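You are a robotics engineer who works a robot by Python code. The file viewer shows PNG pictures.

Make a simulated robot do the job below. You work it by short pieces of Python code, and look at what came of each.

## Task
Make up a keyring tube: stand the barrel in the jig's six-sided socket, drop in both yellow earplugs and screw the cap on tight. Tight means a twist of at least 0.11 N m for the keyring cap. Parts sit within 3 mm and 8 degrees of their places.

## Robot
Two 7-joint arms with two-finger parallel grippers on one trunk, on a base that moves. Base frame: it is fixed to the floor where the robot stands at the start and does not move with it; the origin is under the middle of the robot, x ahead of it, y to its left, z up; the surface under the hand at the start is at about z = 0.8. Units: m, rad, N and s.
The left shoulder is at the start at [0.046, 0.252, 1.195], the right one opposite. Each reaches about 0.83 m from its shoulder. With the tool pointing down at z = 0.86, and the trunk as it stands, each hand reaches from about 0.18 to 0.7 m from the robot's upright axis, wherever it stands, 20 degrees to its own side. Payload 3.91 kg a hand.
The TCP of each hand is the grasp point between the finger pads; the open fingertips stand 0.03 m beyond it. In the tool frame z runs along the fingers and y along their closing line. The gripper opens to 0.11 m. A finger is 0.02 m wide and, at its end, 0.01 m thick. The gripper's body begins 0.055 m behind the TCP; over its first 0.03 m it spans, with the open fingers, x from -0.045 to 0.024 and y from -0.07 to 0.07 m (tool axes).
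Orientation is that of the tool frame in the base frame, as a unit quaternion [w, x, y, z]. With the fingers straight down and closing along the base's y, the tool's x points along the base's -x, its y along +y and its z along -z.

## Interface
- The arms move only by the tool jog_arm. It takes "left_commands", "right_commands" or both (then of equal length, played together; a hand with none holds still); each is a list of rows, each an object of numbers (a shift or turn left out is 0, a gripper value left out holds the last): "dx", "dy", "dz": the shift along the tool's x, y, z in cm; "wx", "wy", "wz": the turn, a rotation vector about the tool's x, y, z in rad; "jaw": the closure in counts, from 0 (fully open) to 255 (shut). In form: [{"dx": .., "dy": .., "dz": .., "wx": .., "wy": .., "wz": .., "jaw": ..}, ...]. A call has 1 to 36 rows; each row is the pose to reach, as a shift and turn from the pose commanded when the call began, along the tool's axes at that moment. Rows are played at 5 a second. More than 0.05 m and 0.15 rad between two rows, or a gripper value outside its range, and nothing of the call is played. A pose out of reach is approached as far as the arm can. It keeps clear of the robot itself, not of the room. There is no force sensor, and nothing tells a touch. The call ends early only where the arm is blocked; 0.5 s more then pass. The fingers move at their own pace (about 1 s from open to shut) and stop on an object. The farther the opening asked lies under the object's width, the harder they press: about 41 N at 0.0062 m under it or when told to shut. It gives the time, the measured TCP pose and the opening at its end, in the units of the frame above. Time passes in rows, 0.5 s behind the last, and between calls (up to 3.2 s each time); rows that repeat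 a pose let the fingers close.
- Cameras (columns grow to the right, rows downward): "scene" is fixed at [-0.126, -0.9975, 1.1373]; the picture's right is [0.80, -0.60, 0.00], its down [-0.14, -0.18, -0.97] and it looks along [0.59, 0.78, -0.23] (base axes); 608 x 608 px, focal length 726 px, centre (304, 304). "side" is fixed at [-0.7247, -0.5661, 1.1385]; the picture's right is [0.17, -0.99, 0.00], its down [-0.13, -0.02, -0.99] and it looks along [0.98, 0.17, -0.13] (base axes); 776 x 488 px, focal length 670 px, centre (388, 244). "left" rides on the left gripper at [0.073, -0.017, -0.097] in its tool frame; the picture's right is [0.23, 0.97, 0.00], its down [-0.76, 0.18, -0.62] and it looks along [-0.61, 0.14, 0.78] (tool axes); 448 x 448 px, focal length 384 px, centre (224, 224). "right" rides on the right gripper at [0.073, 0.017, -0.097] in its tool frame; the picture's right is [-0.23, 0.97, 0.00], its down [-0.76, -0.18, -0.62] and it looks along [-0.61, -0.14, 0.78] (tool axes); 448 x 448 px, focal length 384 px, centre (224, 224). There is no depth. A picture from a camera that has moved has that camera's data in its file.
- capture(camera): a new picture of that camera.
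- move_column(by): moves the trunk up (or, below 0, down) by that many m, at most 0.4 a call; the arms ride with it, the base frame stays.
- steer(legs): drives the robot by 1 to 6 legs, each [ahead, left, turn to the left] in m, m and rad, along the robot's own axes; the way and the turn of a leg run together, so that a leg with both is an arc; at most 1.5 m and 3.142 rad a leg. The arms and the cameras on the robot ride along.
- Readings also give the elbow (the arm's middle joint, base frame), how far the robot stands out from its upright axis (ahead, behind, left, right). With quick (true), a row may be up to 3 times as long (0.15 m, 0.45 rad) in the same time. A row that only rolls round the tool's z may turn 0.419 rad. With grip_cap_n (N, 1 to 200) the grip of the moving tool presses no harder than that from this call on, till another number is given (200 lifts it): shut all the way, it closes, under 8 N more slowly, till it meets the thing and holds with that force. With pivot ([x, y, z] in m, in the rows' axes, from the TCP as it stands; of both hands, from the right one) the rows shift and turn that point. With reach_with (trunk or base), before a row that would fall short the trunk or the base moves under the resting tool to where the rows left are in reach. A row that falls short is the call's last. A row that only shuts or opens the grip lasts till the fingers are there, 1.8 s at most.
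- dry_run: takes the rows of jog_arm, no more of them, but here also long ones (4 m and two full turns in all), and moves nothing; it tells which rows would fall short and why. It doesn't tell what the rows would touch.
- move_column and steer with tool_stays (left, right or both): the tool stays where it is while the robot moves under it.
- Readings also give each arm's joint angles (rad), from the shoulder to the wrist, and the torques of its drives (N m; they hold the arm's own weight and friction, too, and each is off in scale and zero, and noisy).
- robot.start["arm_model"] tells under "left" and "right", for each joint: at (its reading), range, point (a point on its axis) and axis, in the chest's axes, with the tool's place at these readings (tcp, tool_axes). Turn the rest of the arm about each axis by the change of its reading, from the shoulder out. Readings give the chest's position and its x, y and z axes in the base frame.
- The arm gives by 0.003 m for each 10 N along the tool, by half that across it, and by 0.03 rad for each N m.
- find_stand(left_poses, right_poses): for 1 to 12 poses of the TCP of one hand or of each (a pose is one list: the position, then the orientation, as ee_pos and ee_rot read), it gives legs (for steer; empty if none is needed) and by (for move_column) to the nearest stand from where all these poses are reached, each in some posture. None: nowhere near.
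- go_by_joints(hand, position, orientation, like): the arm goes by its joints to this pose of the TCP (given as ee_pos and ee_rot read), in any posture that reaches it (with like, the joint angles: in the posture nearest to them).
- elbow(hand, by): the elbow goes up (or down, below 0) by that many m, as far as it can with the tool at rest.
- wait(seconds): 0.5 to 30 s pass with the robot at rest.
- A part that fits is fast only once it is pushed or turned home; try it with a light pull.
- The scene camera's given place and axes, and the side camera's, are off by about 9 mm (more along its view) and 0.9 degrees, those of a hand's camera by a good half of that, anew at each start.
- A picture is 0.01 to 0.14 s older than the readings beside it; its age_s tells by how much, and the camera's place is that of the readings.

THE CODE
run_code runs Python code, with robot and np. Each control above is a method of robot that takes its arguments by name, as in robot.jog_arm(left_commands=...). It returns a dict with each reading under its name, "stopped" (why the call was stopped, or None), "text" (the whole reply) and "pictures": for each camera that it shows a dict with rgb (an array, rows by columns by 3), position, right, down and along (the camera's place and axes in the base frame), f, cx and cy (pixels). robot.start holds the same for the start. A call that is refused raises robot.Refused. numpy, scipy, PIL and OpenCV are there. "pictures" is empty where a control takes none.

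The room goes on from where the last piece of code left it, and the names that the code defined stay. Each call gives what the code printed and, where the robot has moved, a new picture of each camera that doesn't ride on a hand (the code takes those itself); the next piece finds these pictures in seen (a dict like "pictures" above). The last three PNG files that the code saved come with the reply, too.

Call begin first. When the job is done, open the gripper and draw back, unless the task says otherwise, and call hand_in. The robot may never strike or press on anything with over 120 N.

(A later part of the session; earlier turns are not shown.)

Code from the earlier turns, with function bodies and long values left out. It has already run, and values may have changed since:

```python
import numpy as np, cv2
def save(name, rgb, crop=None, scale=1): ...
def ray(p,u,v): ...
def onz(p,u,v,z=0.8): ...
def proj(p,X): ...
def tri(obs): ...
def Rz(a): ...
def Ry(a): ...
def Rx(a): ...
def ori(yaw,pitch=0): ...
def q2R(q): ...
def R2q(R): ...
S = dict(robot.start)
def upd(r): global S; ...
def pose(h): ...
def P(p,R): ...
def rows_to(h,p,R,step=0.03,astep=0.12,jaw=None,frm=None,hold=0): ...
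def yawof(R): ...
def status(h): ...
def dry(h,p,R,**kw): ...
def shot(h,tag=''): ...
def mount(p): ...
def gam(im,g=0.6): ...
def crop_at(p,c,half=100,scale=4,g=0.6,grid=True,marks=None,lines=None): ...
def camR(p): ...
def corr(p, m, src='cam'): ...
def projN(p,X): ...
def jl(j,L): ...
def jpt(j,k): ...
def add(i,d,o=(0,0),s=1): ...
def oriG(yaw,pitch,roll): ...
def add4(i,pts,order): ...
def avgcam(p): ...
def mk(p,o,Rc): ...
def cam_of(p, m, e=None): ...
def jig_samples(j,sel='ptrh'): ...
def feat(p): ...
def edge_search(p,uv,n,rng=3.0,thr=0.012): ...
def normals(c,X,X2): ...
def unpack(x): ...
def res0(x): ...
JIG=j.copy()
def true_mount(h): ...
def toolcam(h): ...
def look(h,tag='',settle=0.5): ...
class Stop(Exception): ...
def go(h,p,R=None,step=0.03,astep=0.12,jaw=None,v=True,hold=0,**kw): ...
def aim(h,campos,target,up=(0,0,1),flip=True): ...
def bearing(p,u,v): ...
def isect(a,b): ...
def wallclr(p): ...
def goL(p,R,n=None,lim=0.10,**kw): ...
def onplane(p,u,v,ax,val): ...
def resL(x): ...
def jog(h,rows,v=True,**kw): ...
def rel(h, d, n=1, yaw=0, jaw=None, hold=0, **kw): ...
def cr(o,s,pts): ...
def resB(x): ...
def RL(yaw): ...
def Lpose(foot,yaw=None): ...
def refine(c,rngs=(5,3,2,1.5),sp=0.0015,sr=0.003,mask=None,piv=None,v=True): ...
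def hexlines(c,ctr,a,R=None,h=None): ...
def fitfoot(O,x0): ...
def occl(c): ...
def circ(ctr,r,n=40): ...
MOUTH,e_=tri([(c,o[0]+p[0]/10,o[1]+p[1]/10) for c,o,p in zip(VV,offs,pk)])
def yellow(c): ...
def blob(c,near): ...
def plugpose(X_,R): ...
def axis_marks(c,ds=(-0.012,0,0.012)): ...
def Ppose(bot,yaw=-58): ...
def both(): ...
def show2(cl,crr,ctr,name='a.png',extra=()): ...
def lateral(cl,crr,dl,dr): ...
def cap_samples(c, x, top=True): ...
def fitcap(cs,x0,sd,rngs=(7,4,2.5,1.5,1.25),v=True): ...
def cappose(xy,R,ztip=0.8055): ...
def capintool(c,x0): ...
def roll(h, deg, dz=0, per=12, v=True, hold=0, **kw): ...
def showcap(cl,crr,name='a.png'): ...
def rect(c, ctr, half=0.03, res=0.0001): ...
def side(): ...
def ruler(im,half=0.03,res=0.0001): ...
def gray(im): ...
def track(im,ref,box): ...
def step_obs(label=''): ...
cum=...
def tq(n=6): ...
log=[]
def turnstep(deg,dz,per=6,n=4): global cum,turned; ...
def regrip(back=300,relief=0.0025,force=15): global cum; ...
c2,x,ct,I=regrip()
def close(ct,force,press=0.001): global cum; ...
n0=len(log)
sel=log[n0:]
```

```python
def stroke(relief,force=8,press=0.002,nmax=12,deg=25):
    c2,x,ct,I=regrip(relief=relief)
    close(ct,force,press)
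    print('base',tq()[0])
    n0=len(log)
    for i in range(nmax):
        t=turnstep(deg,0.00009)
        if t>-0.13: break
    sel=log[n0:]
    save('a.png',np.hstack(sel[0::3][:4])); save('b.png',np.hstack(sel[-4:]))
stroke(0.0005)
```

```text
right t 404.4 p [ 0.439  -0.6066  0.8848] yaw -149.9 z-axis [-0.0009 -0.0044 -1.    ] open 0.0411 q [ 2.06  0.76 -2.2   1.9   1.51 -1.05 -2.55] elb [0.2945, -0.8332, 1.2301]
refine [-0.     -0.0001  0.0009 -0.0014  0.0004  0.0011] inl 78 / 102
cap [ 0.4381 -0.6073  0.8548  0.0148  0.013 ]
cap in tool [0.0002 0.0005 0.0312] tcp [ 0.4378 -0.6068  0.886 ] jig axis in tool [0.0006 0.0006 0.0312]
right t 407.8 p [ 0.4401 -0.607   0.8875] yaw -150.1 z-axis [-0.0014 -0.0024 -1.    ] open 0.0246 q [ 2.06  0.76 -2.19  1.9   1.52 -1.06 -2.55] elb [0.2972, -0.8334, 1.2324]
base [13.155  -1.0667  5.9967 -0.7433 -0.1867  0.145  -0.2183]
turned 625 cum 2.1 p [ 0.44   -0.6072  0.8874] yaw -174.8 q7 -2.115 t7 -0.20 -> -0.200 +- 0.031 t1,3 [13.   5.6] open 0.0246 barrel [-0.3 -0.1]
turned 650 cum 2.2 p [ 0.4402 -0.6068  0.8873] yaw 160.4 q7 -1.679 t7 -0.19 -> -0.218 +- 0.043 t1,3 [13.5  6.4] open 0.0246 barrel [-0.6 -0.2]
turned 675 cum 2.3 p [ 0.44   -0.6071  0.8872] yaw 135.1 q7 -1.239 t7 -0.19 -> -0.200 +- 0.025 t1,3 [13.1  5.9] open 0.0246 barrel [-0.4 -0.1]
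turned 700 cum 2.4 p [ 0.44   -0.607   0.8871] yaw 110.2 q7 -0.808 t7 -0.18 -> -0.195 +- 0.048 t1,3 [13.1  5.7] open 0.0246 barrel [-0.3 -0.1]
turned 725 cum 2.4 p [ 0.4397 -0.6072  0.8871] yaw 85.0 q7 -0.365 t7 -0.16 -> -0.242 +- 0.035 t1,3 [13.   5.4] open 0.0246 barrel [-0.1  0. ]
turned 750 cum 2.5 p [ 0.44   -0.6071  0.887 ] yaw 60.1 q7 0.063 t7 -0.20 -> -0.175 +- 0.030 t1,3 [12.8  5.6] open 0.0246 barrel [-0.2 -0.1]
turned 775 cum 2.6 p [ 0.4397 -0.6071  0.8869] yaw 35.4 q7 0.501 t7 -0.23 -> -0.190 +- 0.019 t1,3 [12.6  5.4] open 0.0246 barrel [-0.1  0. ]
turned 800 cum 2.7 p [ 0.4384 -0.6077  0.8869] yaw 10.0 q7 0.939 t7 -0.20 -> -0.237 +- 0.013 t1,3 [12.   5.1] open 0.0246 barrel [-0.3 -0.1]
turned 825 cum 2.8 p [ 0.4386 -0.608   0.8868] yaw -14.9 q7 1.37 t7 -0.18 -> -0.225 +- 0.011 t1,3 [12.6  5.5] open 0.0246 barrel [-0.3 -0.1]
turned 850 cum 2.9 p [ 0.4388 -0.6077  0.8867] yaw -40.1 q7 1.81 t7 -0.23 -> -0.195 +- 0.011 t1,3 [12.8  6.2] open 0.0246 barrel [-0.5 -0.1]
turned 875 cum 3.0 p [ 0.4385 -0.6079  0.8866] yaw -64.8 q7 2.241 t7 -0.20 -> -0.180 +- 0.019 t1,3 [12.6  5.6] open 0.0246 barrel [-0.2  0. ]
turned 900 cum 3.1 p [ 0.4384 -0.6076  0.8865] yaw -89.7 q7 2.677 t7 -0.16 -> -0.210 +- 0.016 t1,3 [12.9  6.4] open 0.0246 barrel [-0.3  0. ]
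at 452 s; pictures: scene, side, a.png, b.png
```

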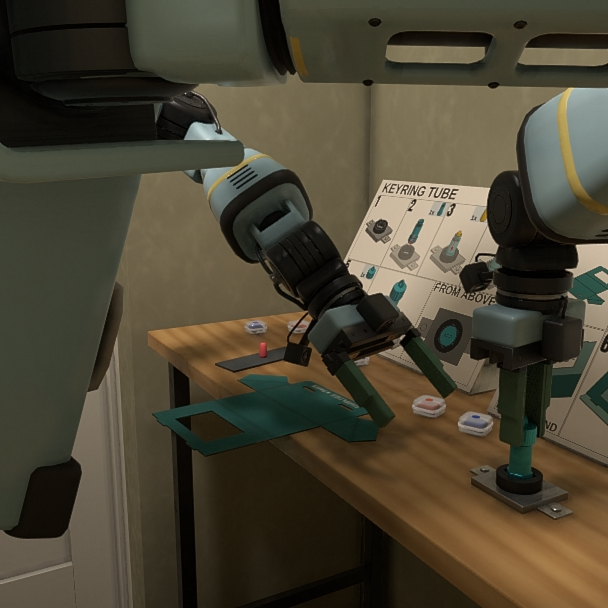

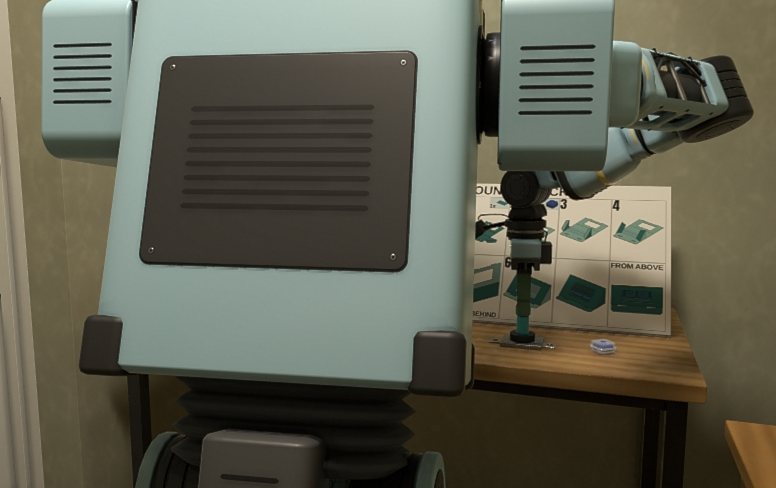

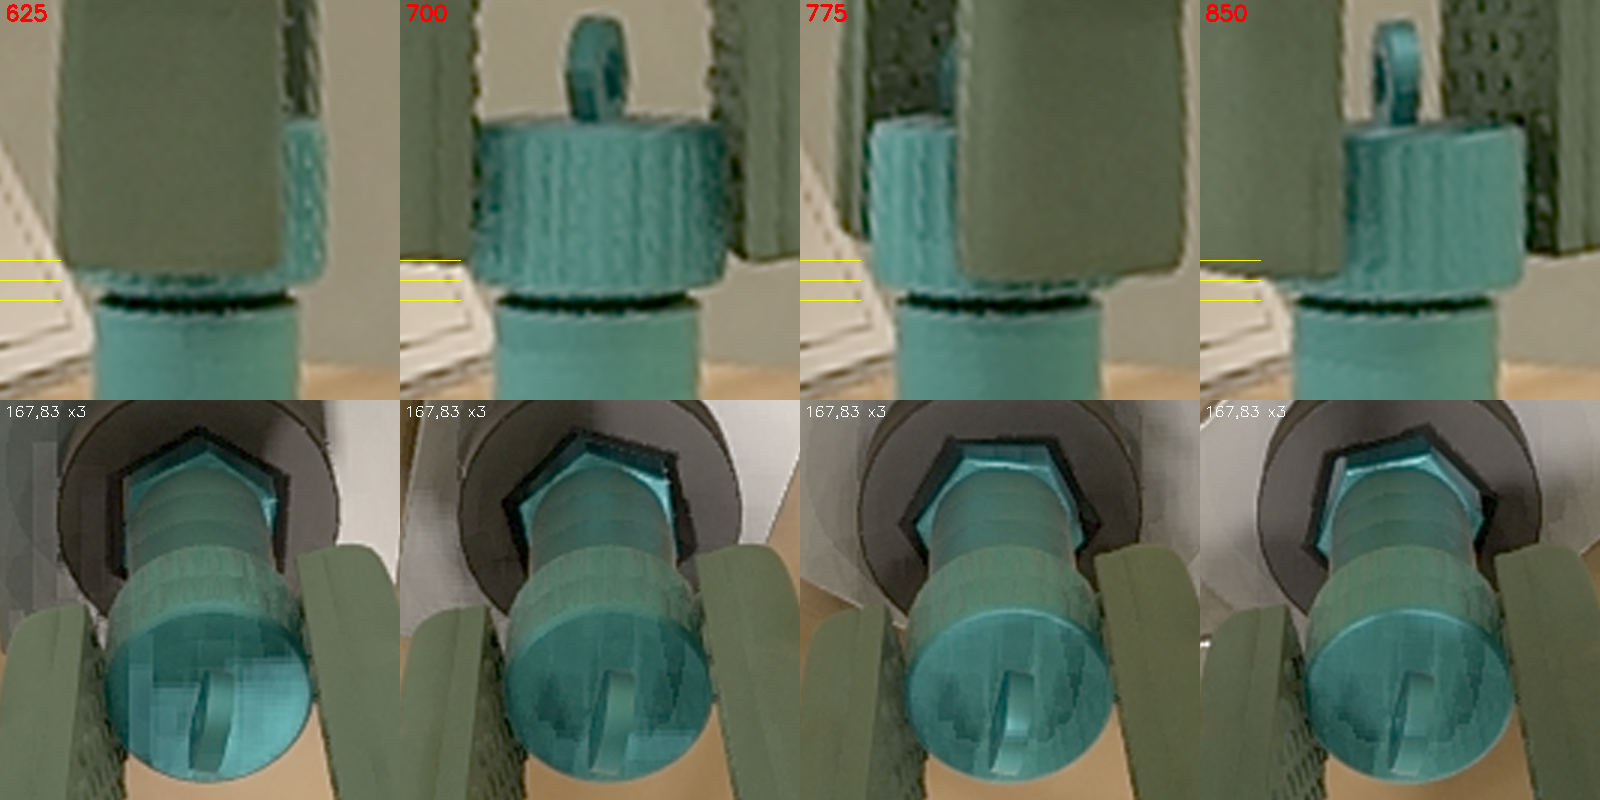

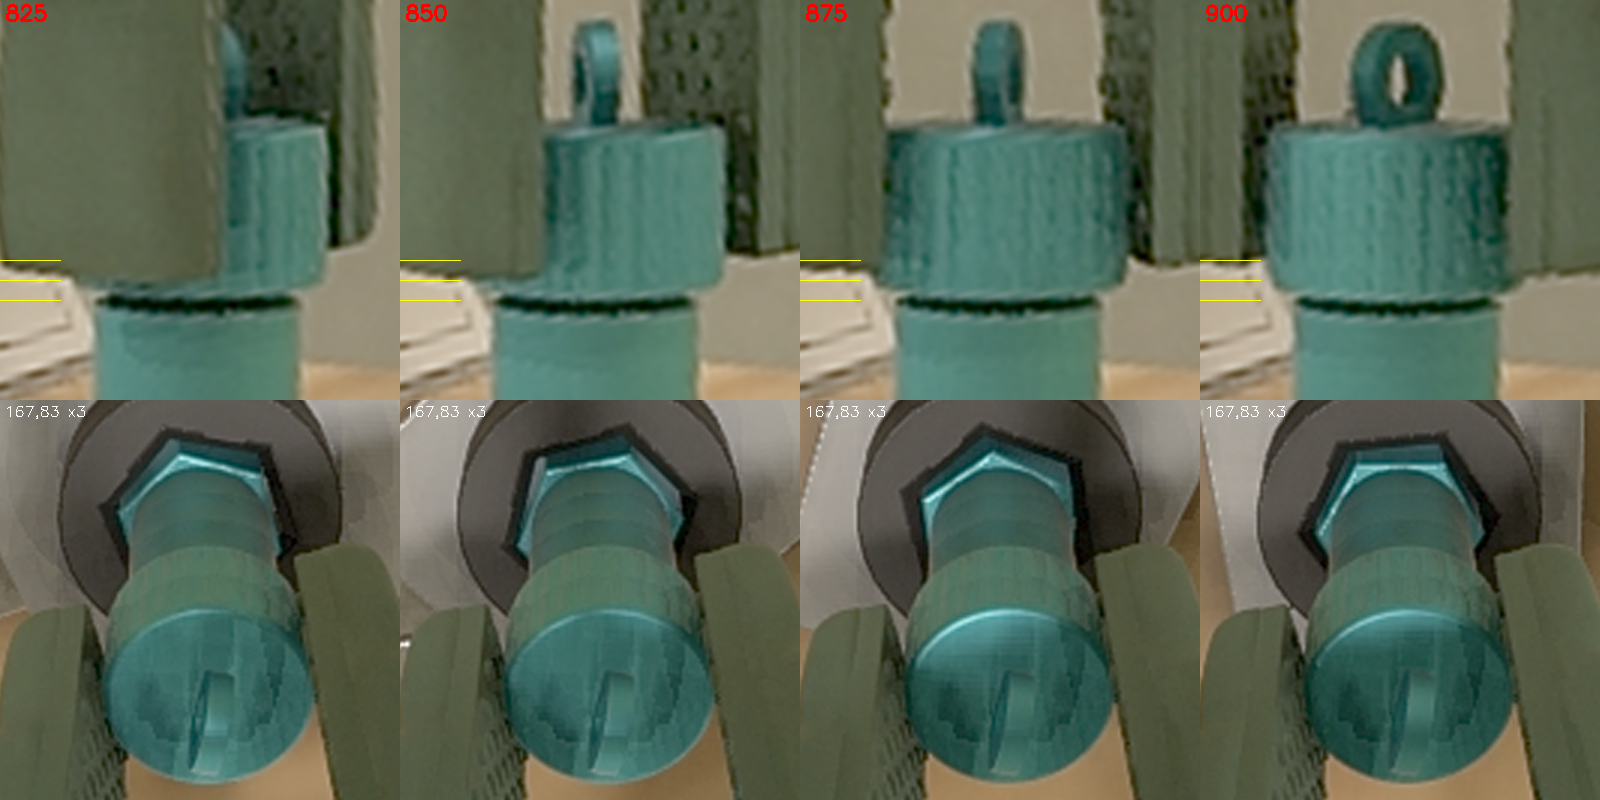

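```python
stroke(0.002,nmax=15,deg=20)
```

```text
right t 458.5 p [ 0.4382 -0.6086  0.8866] yaw -149.6 z-axis [-0.001   0.0039 -1.    ] open 0.0408 q [ 2.05  0.77 -2.19  1.9   1.51 -1.05 -2.56] elb [0.2929, -0.8332, 1.229]
refine [ 0.0001 -0.0001  0.0009 -0.0016  0.0004  0.0013] inl 79 / 104
cap [ 0.4386 -0.6071  0.8548  0.0148  0.0129]
cap in tool [ 0.0009 -0.0007  0.0317] tcp [ 0.4382 -0.6082  0.8864] jig axis in tool [ 0.0008 -0.0007  0.0317]
right t 461.9 p [ 0.4396 -0.6077  0.8876] yaw -150.0 z-axis [-0.0005  0.0019 -1.    ] open 0.0252 q [ 2.05  0.77 -2.18  1.9   1.52 -1.05 -2.55] elb [0.2939, -0.8332, 1.228]
base [13.1867 -1.06    6.1267 -0.685  -0.1867  0.21   -0.2267]
turned 920 cum 2.1 p [ 0.4395 -0.6078  0.8875] yaw -169.9 q7 -2.201 t7 -0.19 -> -0.230 +- 0.045 t1,3 [13.2  5.9] open 0.0252 barrel [-0.4 -0.1]
turned 940 cum 2.2 p [ 0.4397 -0.6077  0.8874] yaw 170.0 q7 -1.85 t7 -0.21 -> -0.198 +- 0.015 t1,3 [12.9  6. ] open 0.0252 barrel [-0.5 -0.2]
turned 960 cum 2.3 p [ 0.4396 -0.6079  0.8874] yaw 149.9 q7 -1.503 t7 -0.16 -> -0.208 +- 0.019 t1,3 [12.7  6. ] open 0.0252 barrel [-0.5 -0.2]
turned 980 cum 2.4 p [ 0.4394 -0.6079  0.8873] yaw 129.9 q7 -1.152 t7 -0.15 -> -0.172 +- 0.015 t1,3 [13.4  6.3] open 0.0252 barrel [-0.3  0. ]
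turned 1000 cum 2.4 p [ 0.4381 -0.608   0.8867] yaw 110.0 q7 -0.805 t7 -0.14 -> -0.177 +- 0.025 t1,3 [13.   6.2] open 0.0252 barrel [-0.2  0. ]
turned 1020 cum 2.5 p [ 0.438  -0.6079  0.8866] yaw 90.0 q7 -0.456 t7 -0.16 -> -0.222 +- 0.020 t1,3 [12.5  5.7] open 0.0252 barrel [-0.4 -0.1]
turned 1040 cum 2.6 p [ 0.4381 -0.6082  0.8865] yaw 70.0 q7 -0.112 t7 -0.22 -> -0.212 +- 0.022 t1,3 [12.9  6.1] open 0.0252 barrel [-0.3  0. ]
turned 1060 cum 2.7 p [ 0.4378 -0.6079  0.8864] yaw 49.7 q7 0.248 t7 -0.15 -> -0.198 +- 0.027 t1,3 [12.3  5.9] open 0.0252 barrel [-0.4 -0.1]
turned 1080 cum 2.8 p [ 0.438  -0.6079  0.8865] yaw 29.9 q7 0.592 t7 -0.18 -> -0.203 +- 0.019 t1,3 [13.2  6.3] open 0.0252 barrel [-0.5 -0.1]
turned 1100 cum 2.9 p [ 0.4381 -0.6078  0.8864] yaw 10.1 q7 0.935 t7 -0.12 -> -0.203 +- 0.018 t1,3 [12.5  5.9] open 0.0252 barrel [-0.6 -0.1]
turned 1120 cum 3.0 p [ 0.4381 -0.6077  0.8863] yaw -10.1 q7 1.285 t7 -0.17 -> -0.188 +- 0.020 t1,3 [12.6  6.1] open 0.0252 barrel [-0.6 -0.1]
turned 1140 cum 3.1 p [ 0.4381 -0.6078  0.8862] yaw -30.1 q7 1.632 t7 -0.15 -> -0.235 +- 0.036 t1,3 [12.5  6. ] open 0.0252 barrel [-0.6 -0.2]
turned 1160 cum 3.2 p [ 0.44   -0.6062  0.8865] yaw -49.9 q7 1.976 t7 -0.15 -> -0.185 +- 0.025 t1,3 [12.8  6.2] open 0.0252 barrel [-0.6 -0.2]
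turned 1180 cum 3.3 p [ 0.44   -0.6059  0.8864] yaw -70.2 q7 2.332 t7 -0.15 -> -0.213 +- 0.029 t1,3 [12.6  6.1] open 0.0252 barrel [-0.5 -0.1]
turned 1200 cum 3.3 p [ 0.4395 -0.6062  0.8863] yaw -90.0 q7 2.684 t7 -0.21 -> -0.205 +- 0.023 t1,3 [12.2  5.6] open 0.0252 barrel [-0.1  0. ]
at 513 s; pictures: scene, side, a.png, b.png
```

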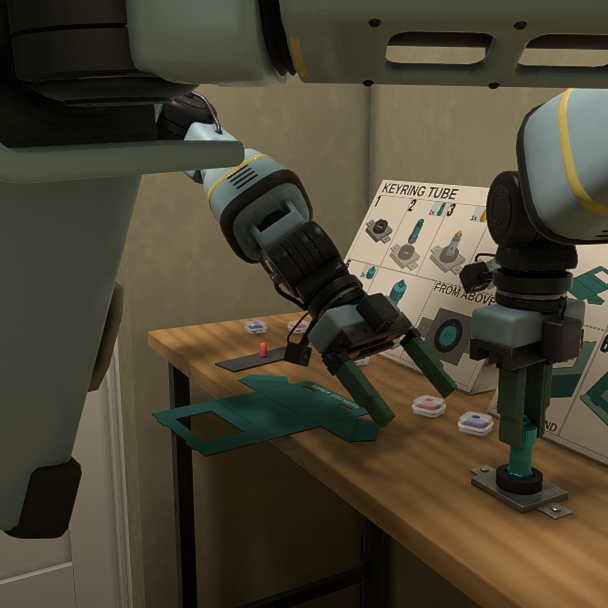

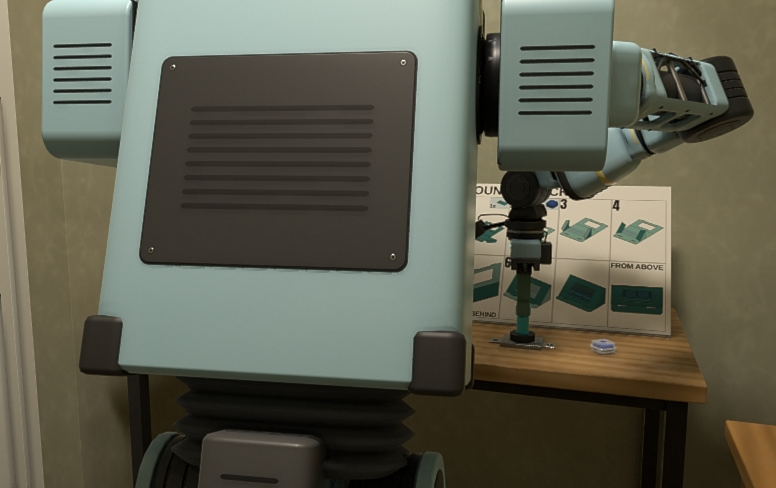

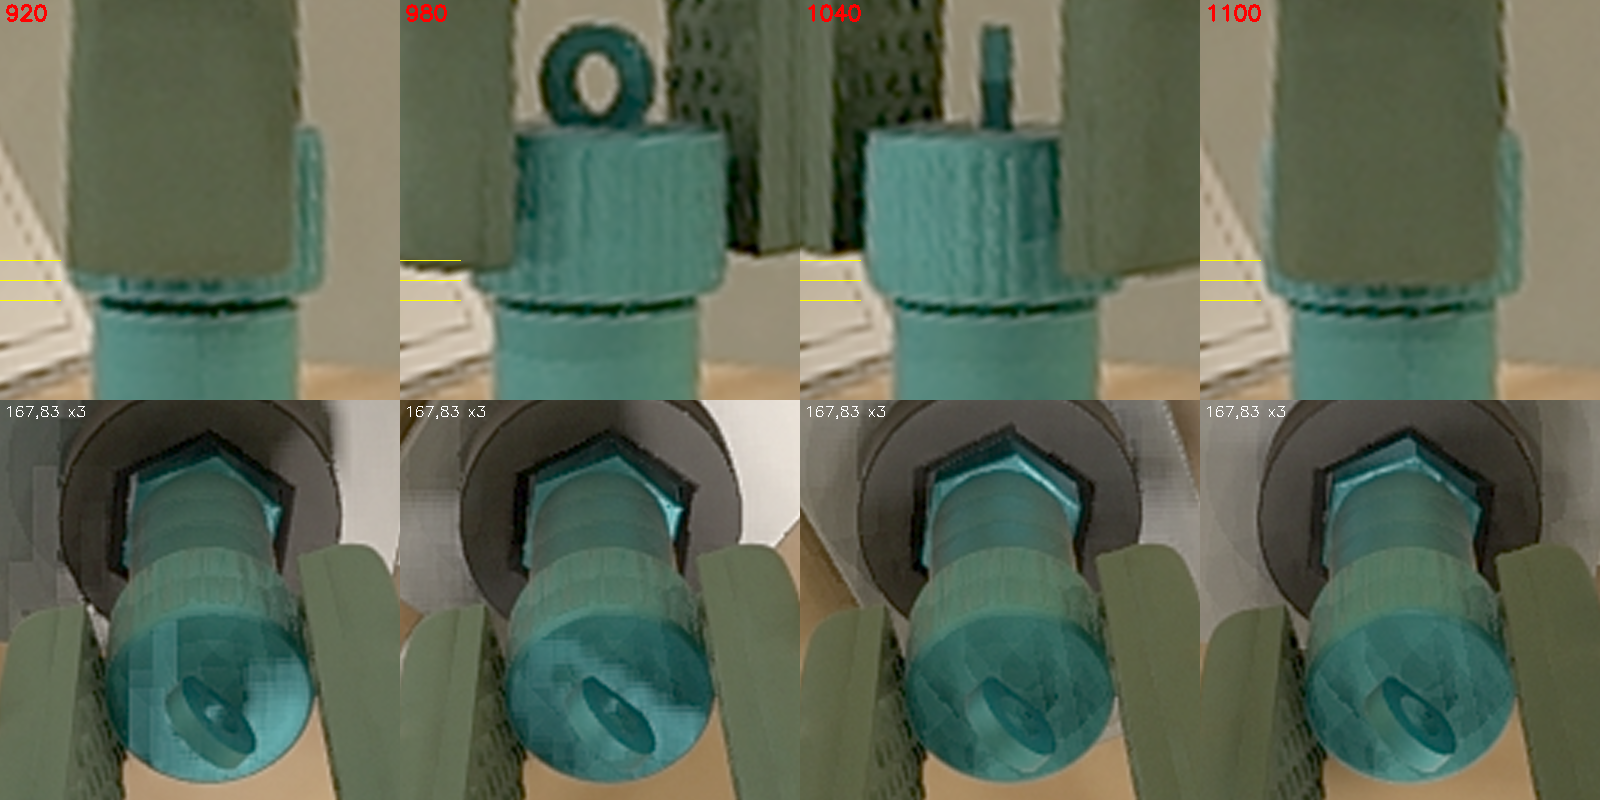

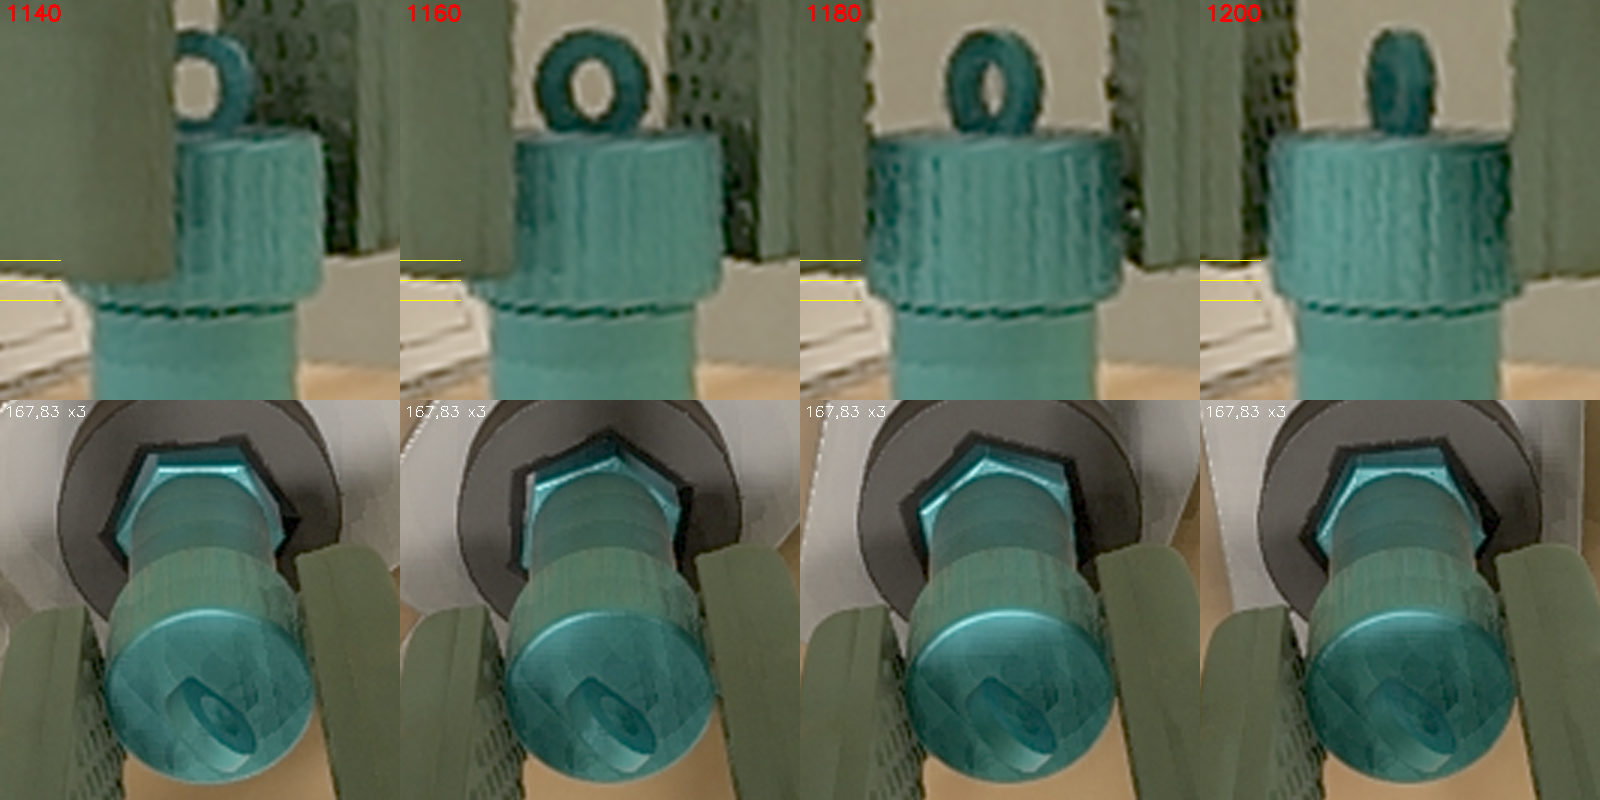

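```python
c2,x,ct,I=regrip(relief=0.002)
ct[2]=0.0325
close(ct,8,0.002)
print('base',tq(10)[0])
n0=len(log)
for i in range(24):
    t=turnstep(10,0.00003,per=4,n=5)
    if t>-0.13: break
sel=log[n0:]
save('b.png',np.hstack(sel[-4:]))
```

```text
right t 520.1 p [ 0.4406 -0.6063  0.8849] yaw -149.9 z-axis [ 0.003  -0.0033 -1.    ] open 0.0411 q [ 2.05  0.76 -2.19  1.9   1.51 -1.05 -2.55] elb [0.2983, -0.8297, 1.2305]
refine [-0.0006 -0.0007  0.0016 -0.0012 -0.0004  0.0005] inl 73 / 103
cap [ 0.439  -0.607   0.8547  0.0147  0.0128]
cap in tool [-0.      0.0001  0.0314] tcp [ 0.4389 -0.6067  0.886 ] jig axis in tool [-0.0006  0.      0.0314]
right t 524.5 p [ 0.4392 -0.6066  0.8865] yaw -149.9 z-axis [ 0.003  -0.0033 -1.    ] open 0.0251 q [ 2.05  0.76 -2.19  1.9   1.51 -1.05 -2.55] elb [0.2971, -0.831, 1.2295]
base [12.496 -1.111  5.492 -0.762 -0.235  0.305 -0.21 ]
turned 1210 cum 2.0 p [ 0.4393 -0.6066  0.8865] yaw -160.1 q7 -2.375 t7 -0.17 -> -0.218 +- 0.034 t1,3 [13.2  6.3] open 0.0251 barrel [-0.7 -0.2]
turned 1220 cum 2.1 p [ 0.4391 -0.6067  0.8864] yaw -170.0 q7 -2.203 t7 -0.13 -> -0.222 +- 0.028 t1,3 [13.   6.2] open 0.0251 barrel [-0.6 -0.2]
turned 1230 cum 2.1 p [ 0.4388 -0.6059  0.8859] yaw 180.0 q7 -2.025 t7 -0.16 -> -0.200 +- 0.023 t1,3 [12.5  5.7] open 0.0251 barrel [-0.7 -0.2]
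turned 1240 cum 2.1 p [ 0.4387 -0.606   0.8859] yaw 169.9 q7 -1.85 t7 -0.15 -> -0.182 +- 0.025 t1,3 [12.9  5.9] open 0.0251 barrel [-0.5 -0.2]
turned 1250 cum 2.2 p [ 0.4386 -0.6058  0.8859] yaw 160.2 q7 -1.677 t7 -0.18 -> -0.242 +- 0.026 t1,3 [12.9  6.2] open 0.0251 barrel [-0.5 -0.2]
turned 1260 cum 2.2 p [ 0.4386 -0.606   0.8858] yaw 150.2 q7 -1.506 t7 -0.15 -> -0.188 +- 0.018 t1,3 [13.   5.8] open 0.0251 barrel [-0.4 -0.1]
turned 1270 cum 2.2 p [ 0.4386 -0.6058  0.8858] yaw 140.4 q7 -1.33 t7 -0.20 -> -0.180 +- 0.021 t1,3 [13.1  6.1] open 0.0251 barrel [-0.5 -0.2]
turned 1280 cum 2.2 p [ 0.4391 -0.6062  0.8858] yaw 129.9 q7 -1.161 t7 -0.23 -> -0.210 +- 0.041 t1,3 [13.4  6. ] open 0.0251 barrel [-0.7 -0.2]
turned 1290 cum 2.3 p [ 0.4389 -0.606   0.8858] yaw 119.9 q7 -0.983 t7 -0.18 -> -0.218 +- 0.031 t1,3 [12.9  6.2] open 0.0251 barrel [-0.5 -0.2]
turned 1300 cum 2.3 p [ 0.4388 -0.6059  0.8857] yaw 110.4 q7 -0.808 t7 -0.14 -> -0.206 +- 0.033 t1,3 [12.9  6.1] open 0.0251 barrel [-0.5 -0.1]
turned 1310 cum 2.3 p [ 0.4387 -0.6058  0.8857] yaw 100.1 q7 -0.63 t7 -0.29 -> -0.202 +- 0.021 t1,3 [12.6  5.9] open 0.0251 barrel [-0.4 -0.1]
turned 1320 cum 2.4 p [ 0.4389 -0.6058  0.8856] yaw 89.8 q7 -0.457 t7 -0.17 -> -0.224 +- 0.031 t1,3 [12.7  5.9] open 0.0251 barrel [-0.5 -0.2]
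turned 1330 cum 2.4 p [ 0.4389 -0.6058  0.8856] yaw 80.2 q7 -0.288 t7 -0.23 -> -0.210 +- 0.017 t1,3 [13.4  6.5] open 0.0251 barrel [-0.3  0. ]
turned 1340 cum 2.4 p [ 0.4389 -0.6058  0.8856] yaw 69.9 q7 -0.108 t7 -0.17 -> -0.234 +- 0.045 t1,3 [13.1  6.1] open 0.0251 barrel [-0.3  0. ]
turned 1350 cum 2.5 p [ 0.4386 -0.606   0.8856] yaw 60.3 q7 0.063 t7 -0.21 -> -0.202 +- 0.040 t1,3 [12.5  5.5] open 0.0251 barrel [-0.1  0. ]
turned 1360 cum 2.5 p [ 0.4389 -0.6062  0.8855] yaw 50.2 q7 0.234 t7 -0.28 -> -0.200 +- 0.027 t1,3 [13.   6.1] open 0.0251 barrel [-0.1  0. ]
turned 1370 cum 2.5 p [ 0.4386 -0.6062  0.8855] yaw 40.1 q7 0.415 t7 -0.20 -> -0.202 +- 0.017 t1,3 [12.5  5.6] open 0.0251 barrel [0. 0.]
turned 1380 cum 2.5 p [ 0.4386 -0.6059  0.8854] yaw 30.5 q7 0.588 t7 -0.17 -> -0.214 +- 0.034 t1,3 [12.9  6.2] open 0.0251 barrel [-0.1  0. ]
turned 1390 cum 2.6 p [ 0.439  -0.606   0.8854] yaw 20.1 q7 0.763 t7 -0.19 -> -0.192 +- 0.026 t1,3 [13.2  6.2] open 0.0251 barrel [-0.2  0. ]
turned 1400 cum 2.6 p [ 0.4389 -0.6059  0.8854] yaw 10.2 q7 0.935 t7 -0.24 -> -0.184 +- 0.020 t1,3 [13.   6.1] open 0.0251 barrel [-0.3  0. ]
turned 1410 cum 2.6 p [ 0.4389 -0.6058  0.8854] yaw 0.0 q7 1.117 t7 -0.20 -> -0.200 +- 0.038 t1,3 [13.   6.4] open 0.0251 barrel [-0.3  0. ]
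turned 1420 cum 2.7 p [ 0.4391 -0.606   0.8853] yaw -9.6 q7 1.279 t7 -0.19 -> -0.204 +- 0.022 t1,3 [13.2  6.2] open 0.0251 barrel [-0.4 -0.1]
turned 1430 cum 2.7 p [ 0.4389 -0.6061  0.8853] yaw -20.0 q7 1.461 t7 -0.13 -> -0.198 +- 0.029 t1,3 [14.1  7.1] open 0.0251 barrel [-0.1  0. ]
turned 1440 cum 2.7 p [ 0.4391 -0.6062  0.8851] yaw -29.5 q7 1.63 t7 -0.06 -> -0.138 +- 0.029 t1,3 [13.4  6.7] open 0.0249 barrel [-0.3  0. ]
at 613 s; pictures: scene, side, b.png
```

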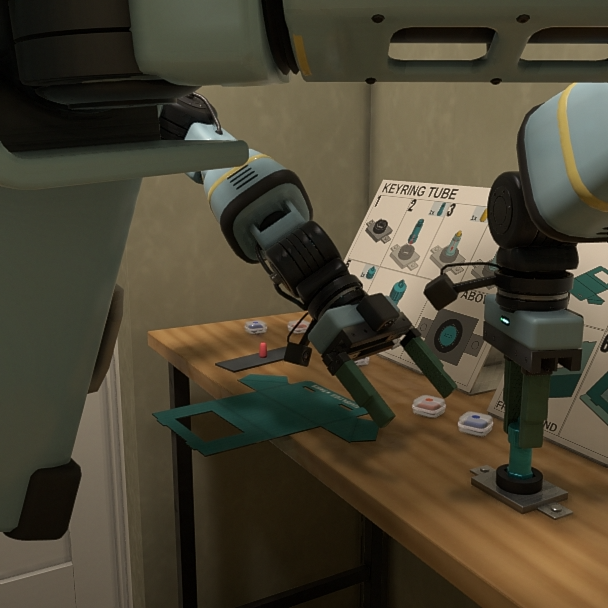

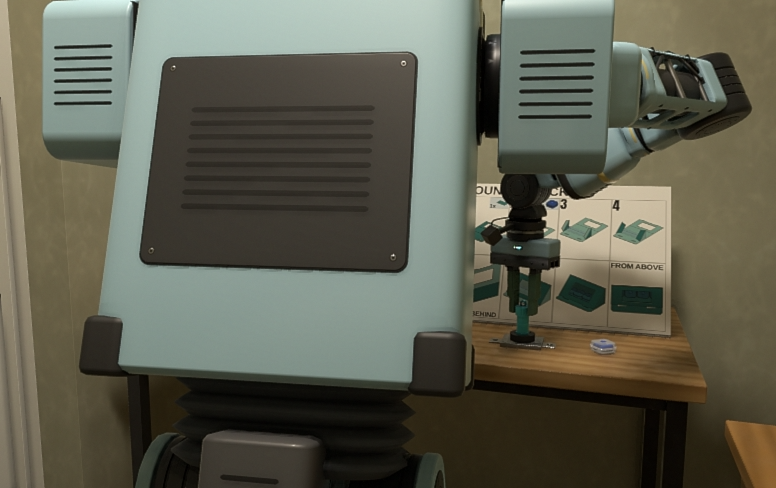

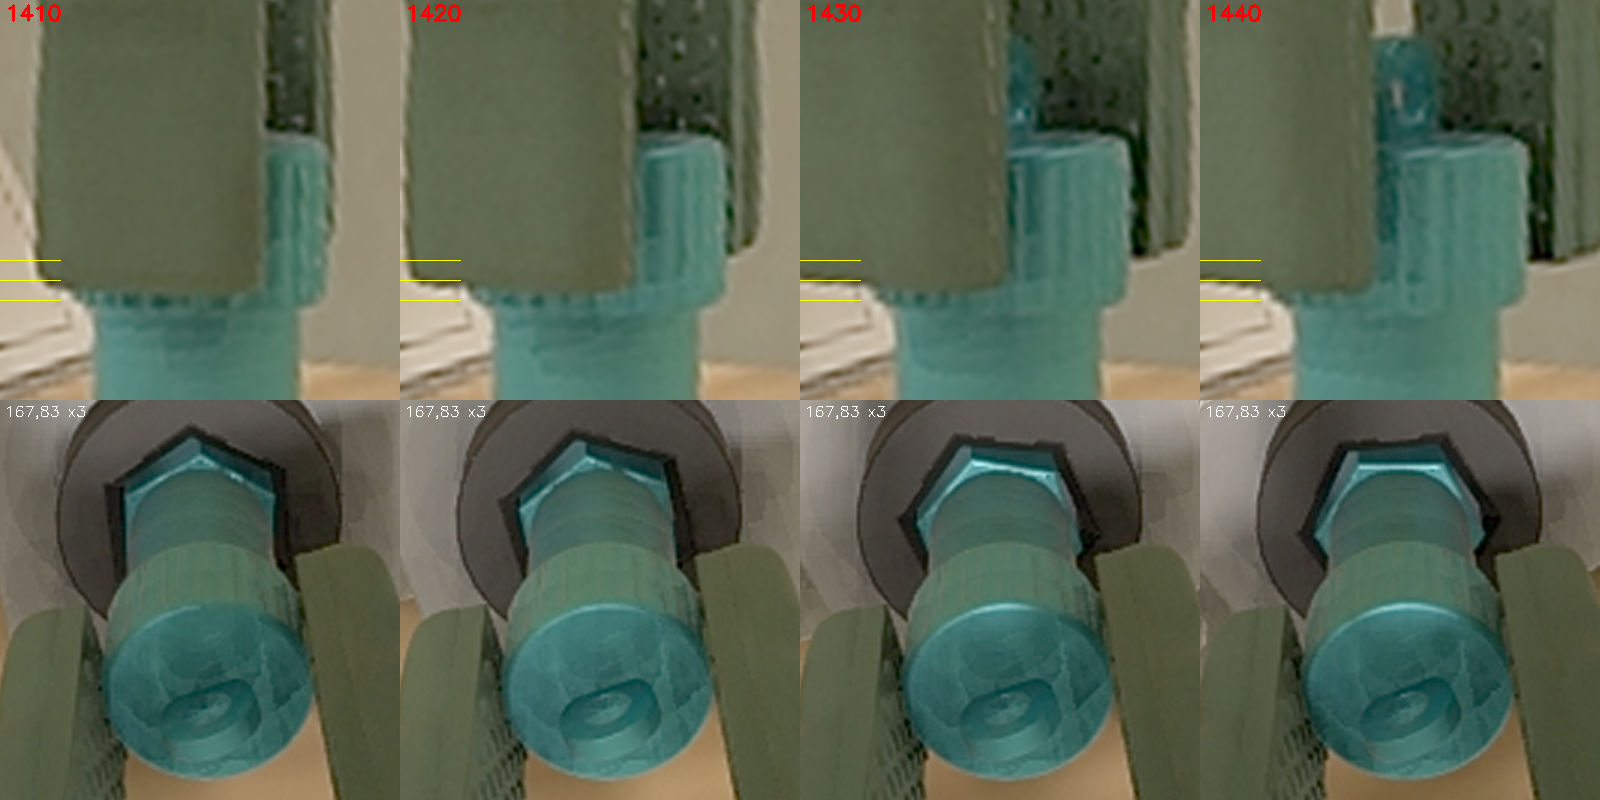

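```python
BASE=-0.215
print(tq(12)[0])
n0=len(log)
for i in range(4):
    t=turnstep(5,0.00001,per=2.5,n=12); print('   twist %.3f'%(t-BASE))
    if t-BASE>0.17: break
save('b.png',np.hstack(log[n0-1:][-4:]))
```

```text
[13.46   -0.57    6.6108 -0.0333  0.0042  0.1717 -0.1467]
turned 1445 cum 2.7 p [ 0.439  -0.6062  0.885 ] yaw -34.6 q7 1.719 t7 -0.07 -> -0.104 +- 0.036 t1,3 [13.1  6.3] open 0.0248 barrel [-0.3  0. ]
   twist 0.111
turned 1450 cum 2.7 p [ 0.4389 -0.6062  0.885 ] yaw -39.6 q7 1.806 t7 -0.09 -> -0.073 +- 0.027 t1,3 [14.4  7.1] open 0.0248 barrel [-0.2  0. ]
   twist 0.142
turned 1455 cum 2.8 p [ 0.4403 -0.6064  0.8849] yaw -44.9 q7 1.894 t7 -0.07 -> -0.113 +- 0.031 t1,3 [13.5  6.5] open 0.0254 barrel [-0.3  0. ]
   twist 0.102
turned 1460 cum 2.8 p [ 0.4402 -0.6063  0.8848] yaw -49.7 q7 1.976 t7 -0.10 -> -0.151 +- 0.030 t1,3 [14.5  7.3] open 0.0252 barrel [-0.2  0. ]
   twist 0.064
at 646 s; pictures: scene, side, b.png
```

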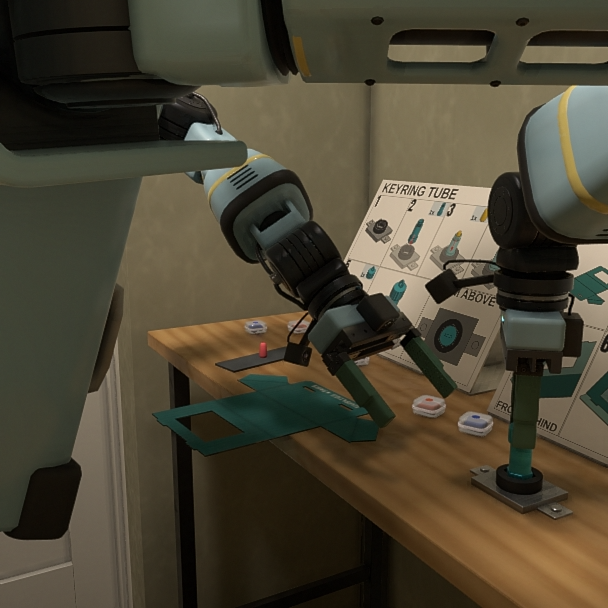

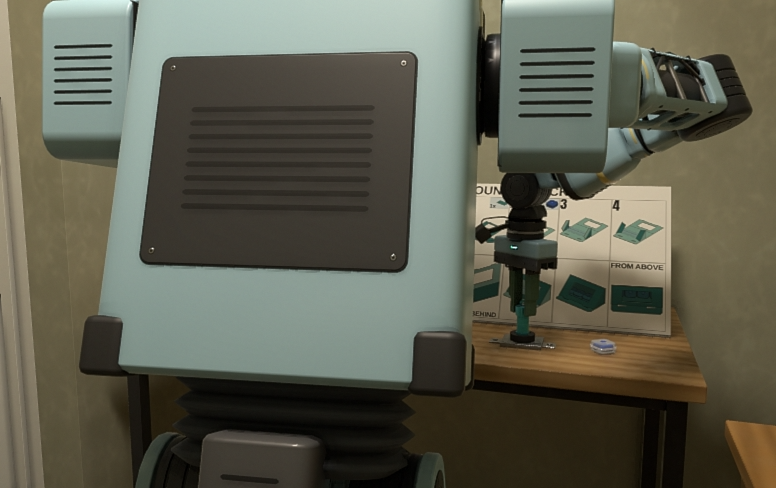

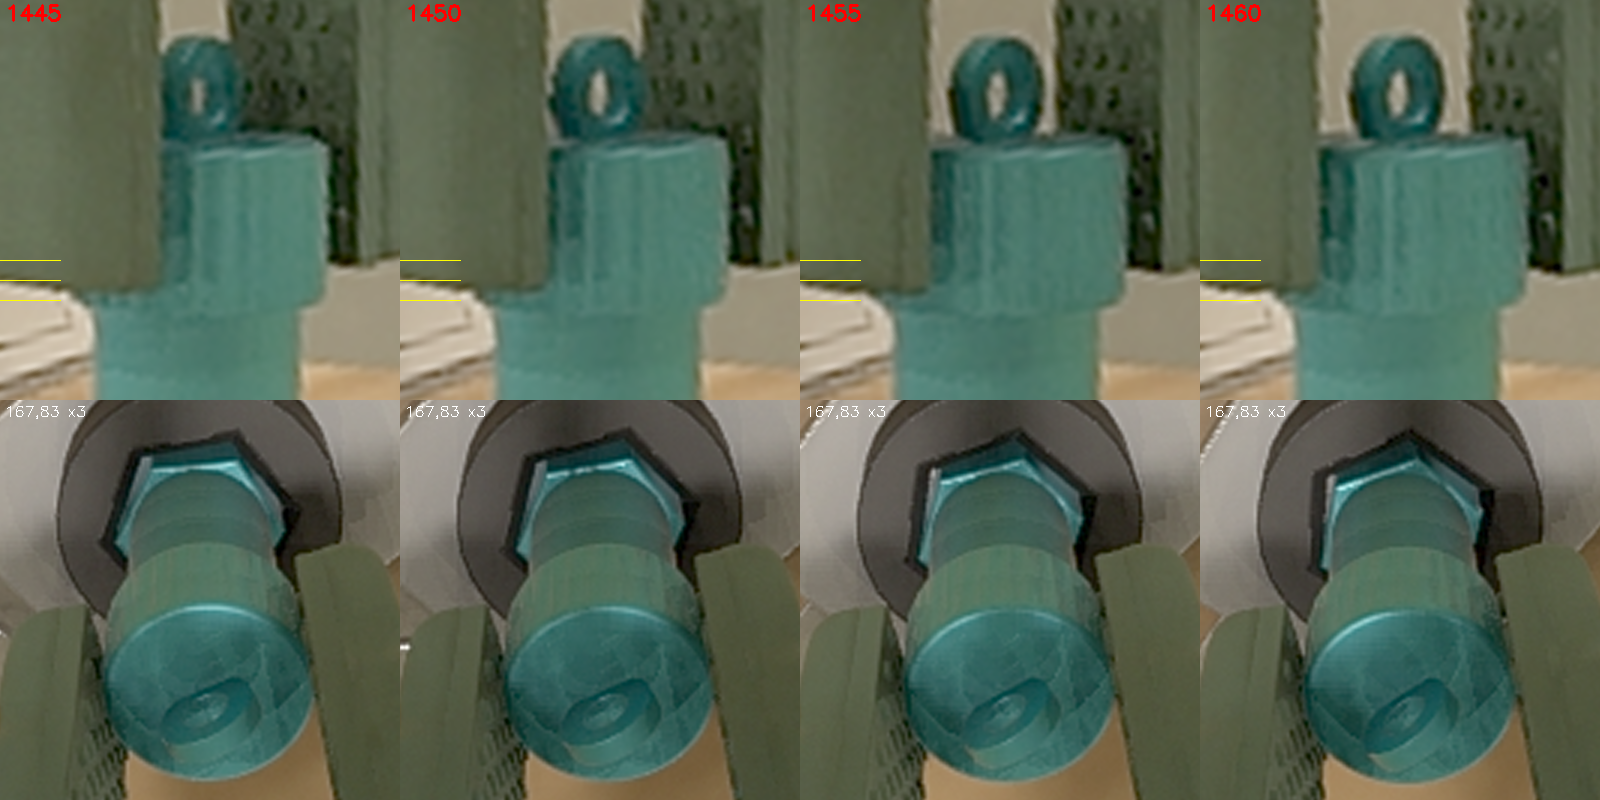

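```python
jog('right',[{'jaw':255}]*4,grip_cap_n=13)
print(tq(8)[0][6]-BASE)
n0=len(log)
for i in range(5):
    t=turnstep(2.5,0.0,per=1.25,n=14); print('   twist %.3f'%(t-BASE))
    if t-BASE>0.175: break
save('b.png',np.hstack(log[n0-1:][-4:]))
```

```text
right t 646.8 p [ 0.4402 -0.6063  0.8848] yaw -49.8 z-axis [-0.0018  0.0008 -1.    ] open 0.025 q [ 1.96  0.8  -2.06  1.9   1.46 -1.14  1.98] elb [0.291, -0.8458, 1.2062]
0.04375000000000004
turned 1462.5 cum 2.8 p [ 0.4402 -0.6063  0.8848] yaw -52.2 q7 2.019 t7 -0.04 -> -0.117 +- 0.024 t1,3 [14.4  7.3] open 0.0249 barrel [-0.2  0. ]
   twist 0.098
turned 1465.0 cum 2.8 p [ 0.4401 -0.6062  0.8848] yaw -54.6 q7 2.063 t7 -0.03 -> -0.084 +- 0.026 t1,3 [14.5  7.2] open 0.0248 barrel [-0.2  0. ]
   twist 0.131
turned 1467.5 cum 2.8 p [ 0.4403 -0.6065  0.8848] yaw -57.2 q7 2.105 t7 -0.02 -> -0.124 +- 0.027 t1,3 [14.6  7.3] open 0.0249 barrel [-0.2  0. ]
   twist 0.091
turned 1470.0 cum 2.8 p [ 0.4402 -0.6064  0.8847] yaw -59.9 q7 2.152 t7 -0.12 -> -0.118 +- 0.037 t1,3 [13.4  6.6] open 0.0248 barrel [-0.3  0. ]
   twist 0.097
turned 1472.5 cum 2.8 p [ 0.4401 -0.6063  0.8848] yaw -62.1 q7 2.194 t7 -0.10 -> -0.135 +- 0.039 t1,3 [14.4  7.2] open 0.0249 barrel [-0.2  0. ]
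   twist 0.080
at 690 s; pictures: scene, side, b.png
```

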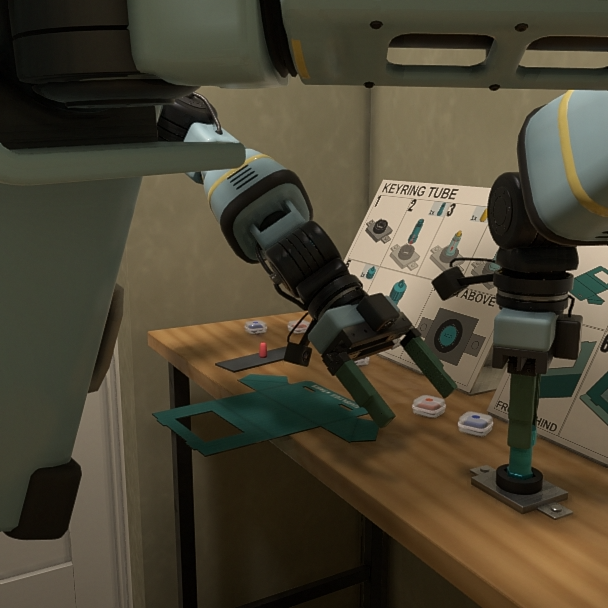

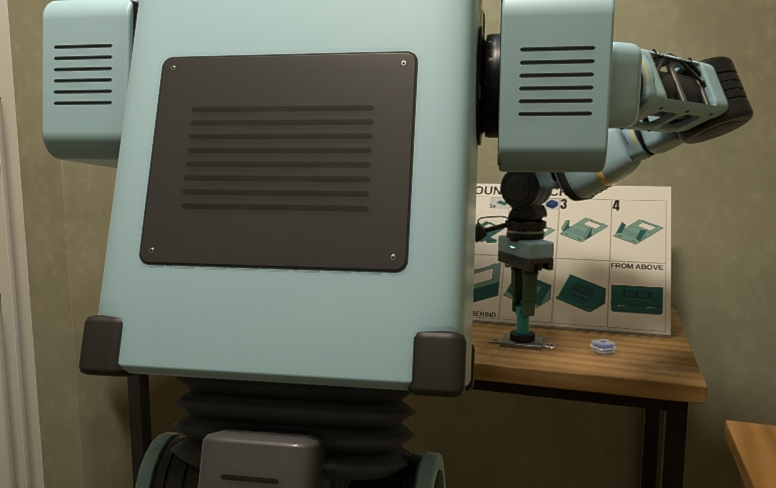

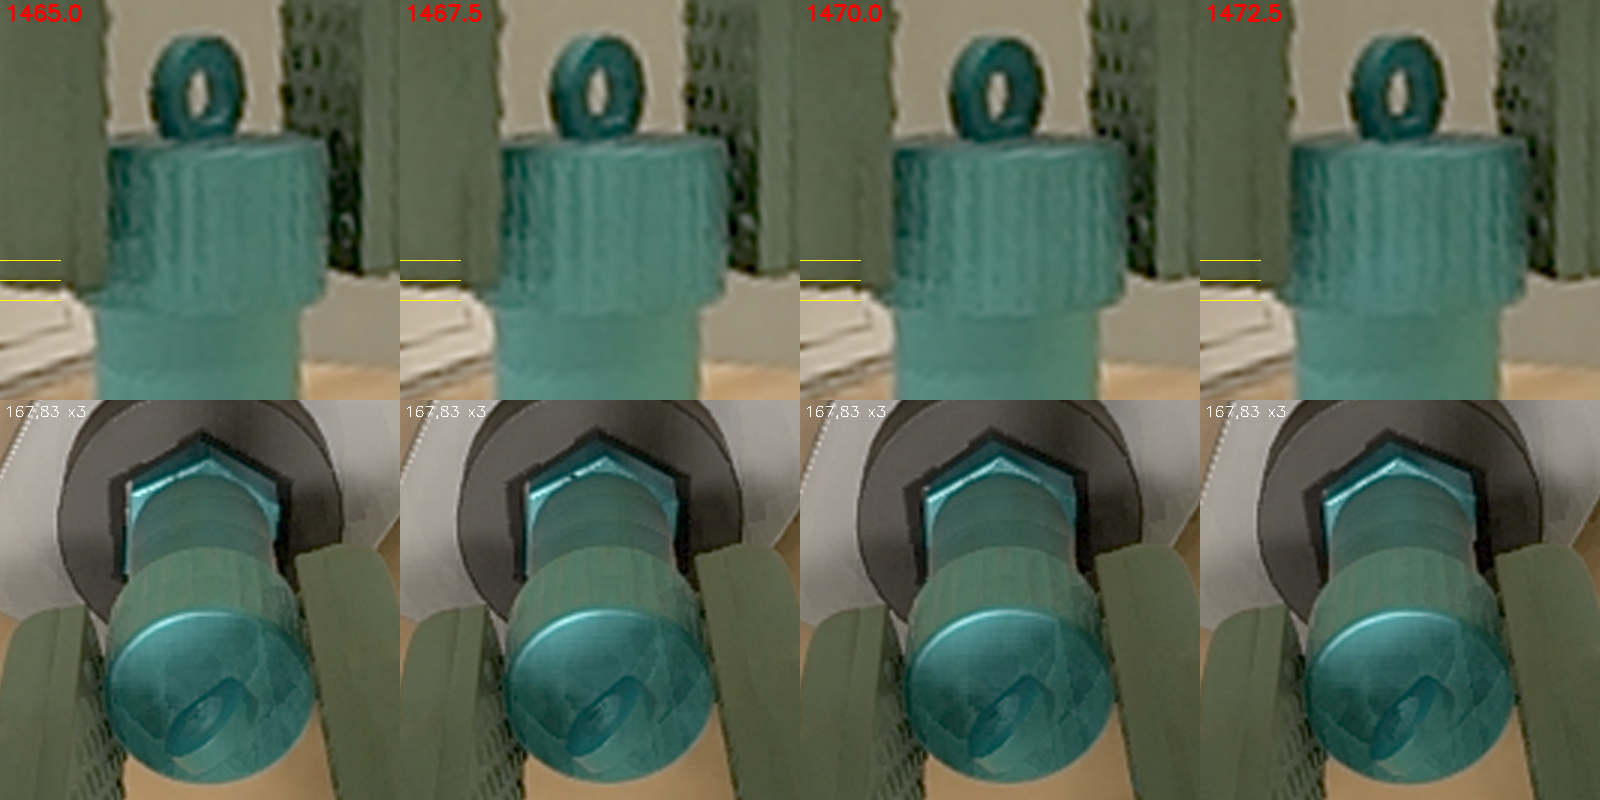

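```python
jog('right',[{'jaw':255}]*5,grip_cap_n=25)
print(tq(8)[0][6]-BASE,S['right_opening'])
n0=len(log)
for i in range(5):
    t=turnstep(2.5,0.0,per=1.25,n=10); print('   twist %.3f'%(t-BASE))
    if t-BASE>0.175: break
save('b.png',np.hstack(log[n0-1:][:1]+log[n0:][-3:]))
```

```text
right t 690.9 p [ 0.4401 -0.6063  0.8848] yaw -62.1 z-axis [ 0.  0. -1.] open 0.0246 q [ 1.94  0.81 -2.04  1.9   1.45 -1.15  2.19] elb [0.2849, -0.8434, 1.2034]
0.06125 0.0246
turned 1475.0 cum 2.8 p [ 0.4401 -0.6062  0.8848] yaw -64.6 q7 2.238 t7 0.04 -> -0.052 +- 0.045 t1,3 [14.3  7.1] open 0.0246 barrel [ 0.  -0.1]
   twist 0.163
turned 1477.5 cum 2.8 p [ 0.4402 -0.6063  0.8848] yaw -67.2 q7 2.281 t7 0.05 -> -0.043 +- 0.029 t1,3 [14.8  7.4] open 0.0246 barrel [ 0.  -0.1]
   twist 0.172
turned 1480.0 cum 2.8 p [ 0.4401 -0.6062  0.8847] yaw -69.5 q7 2.325 t7 0.01 -> -0.053 +- 0.036 t1,3 [14.5  7.2] open 0.0246 barrel [ 0.  -0.1]
   twist 0.162
turned 1482.5 cum 2.8 p [ 0.4401 -0.6062  0.8847] yaw -72.0 q7 2.368 t7 0.10 -> -0.026 +- 0.034 t1,3 [14.3  7.2] open 0.0246 barrel [ 0.  -0.1]
   twist 0.189
at 718 s; pictures: scene, side, b.png
```

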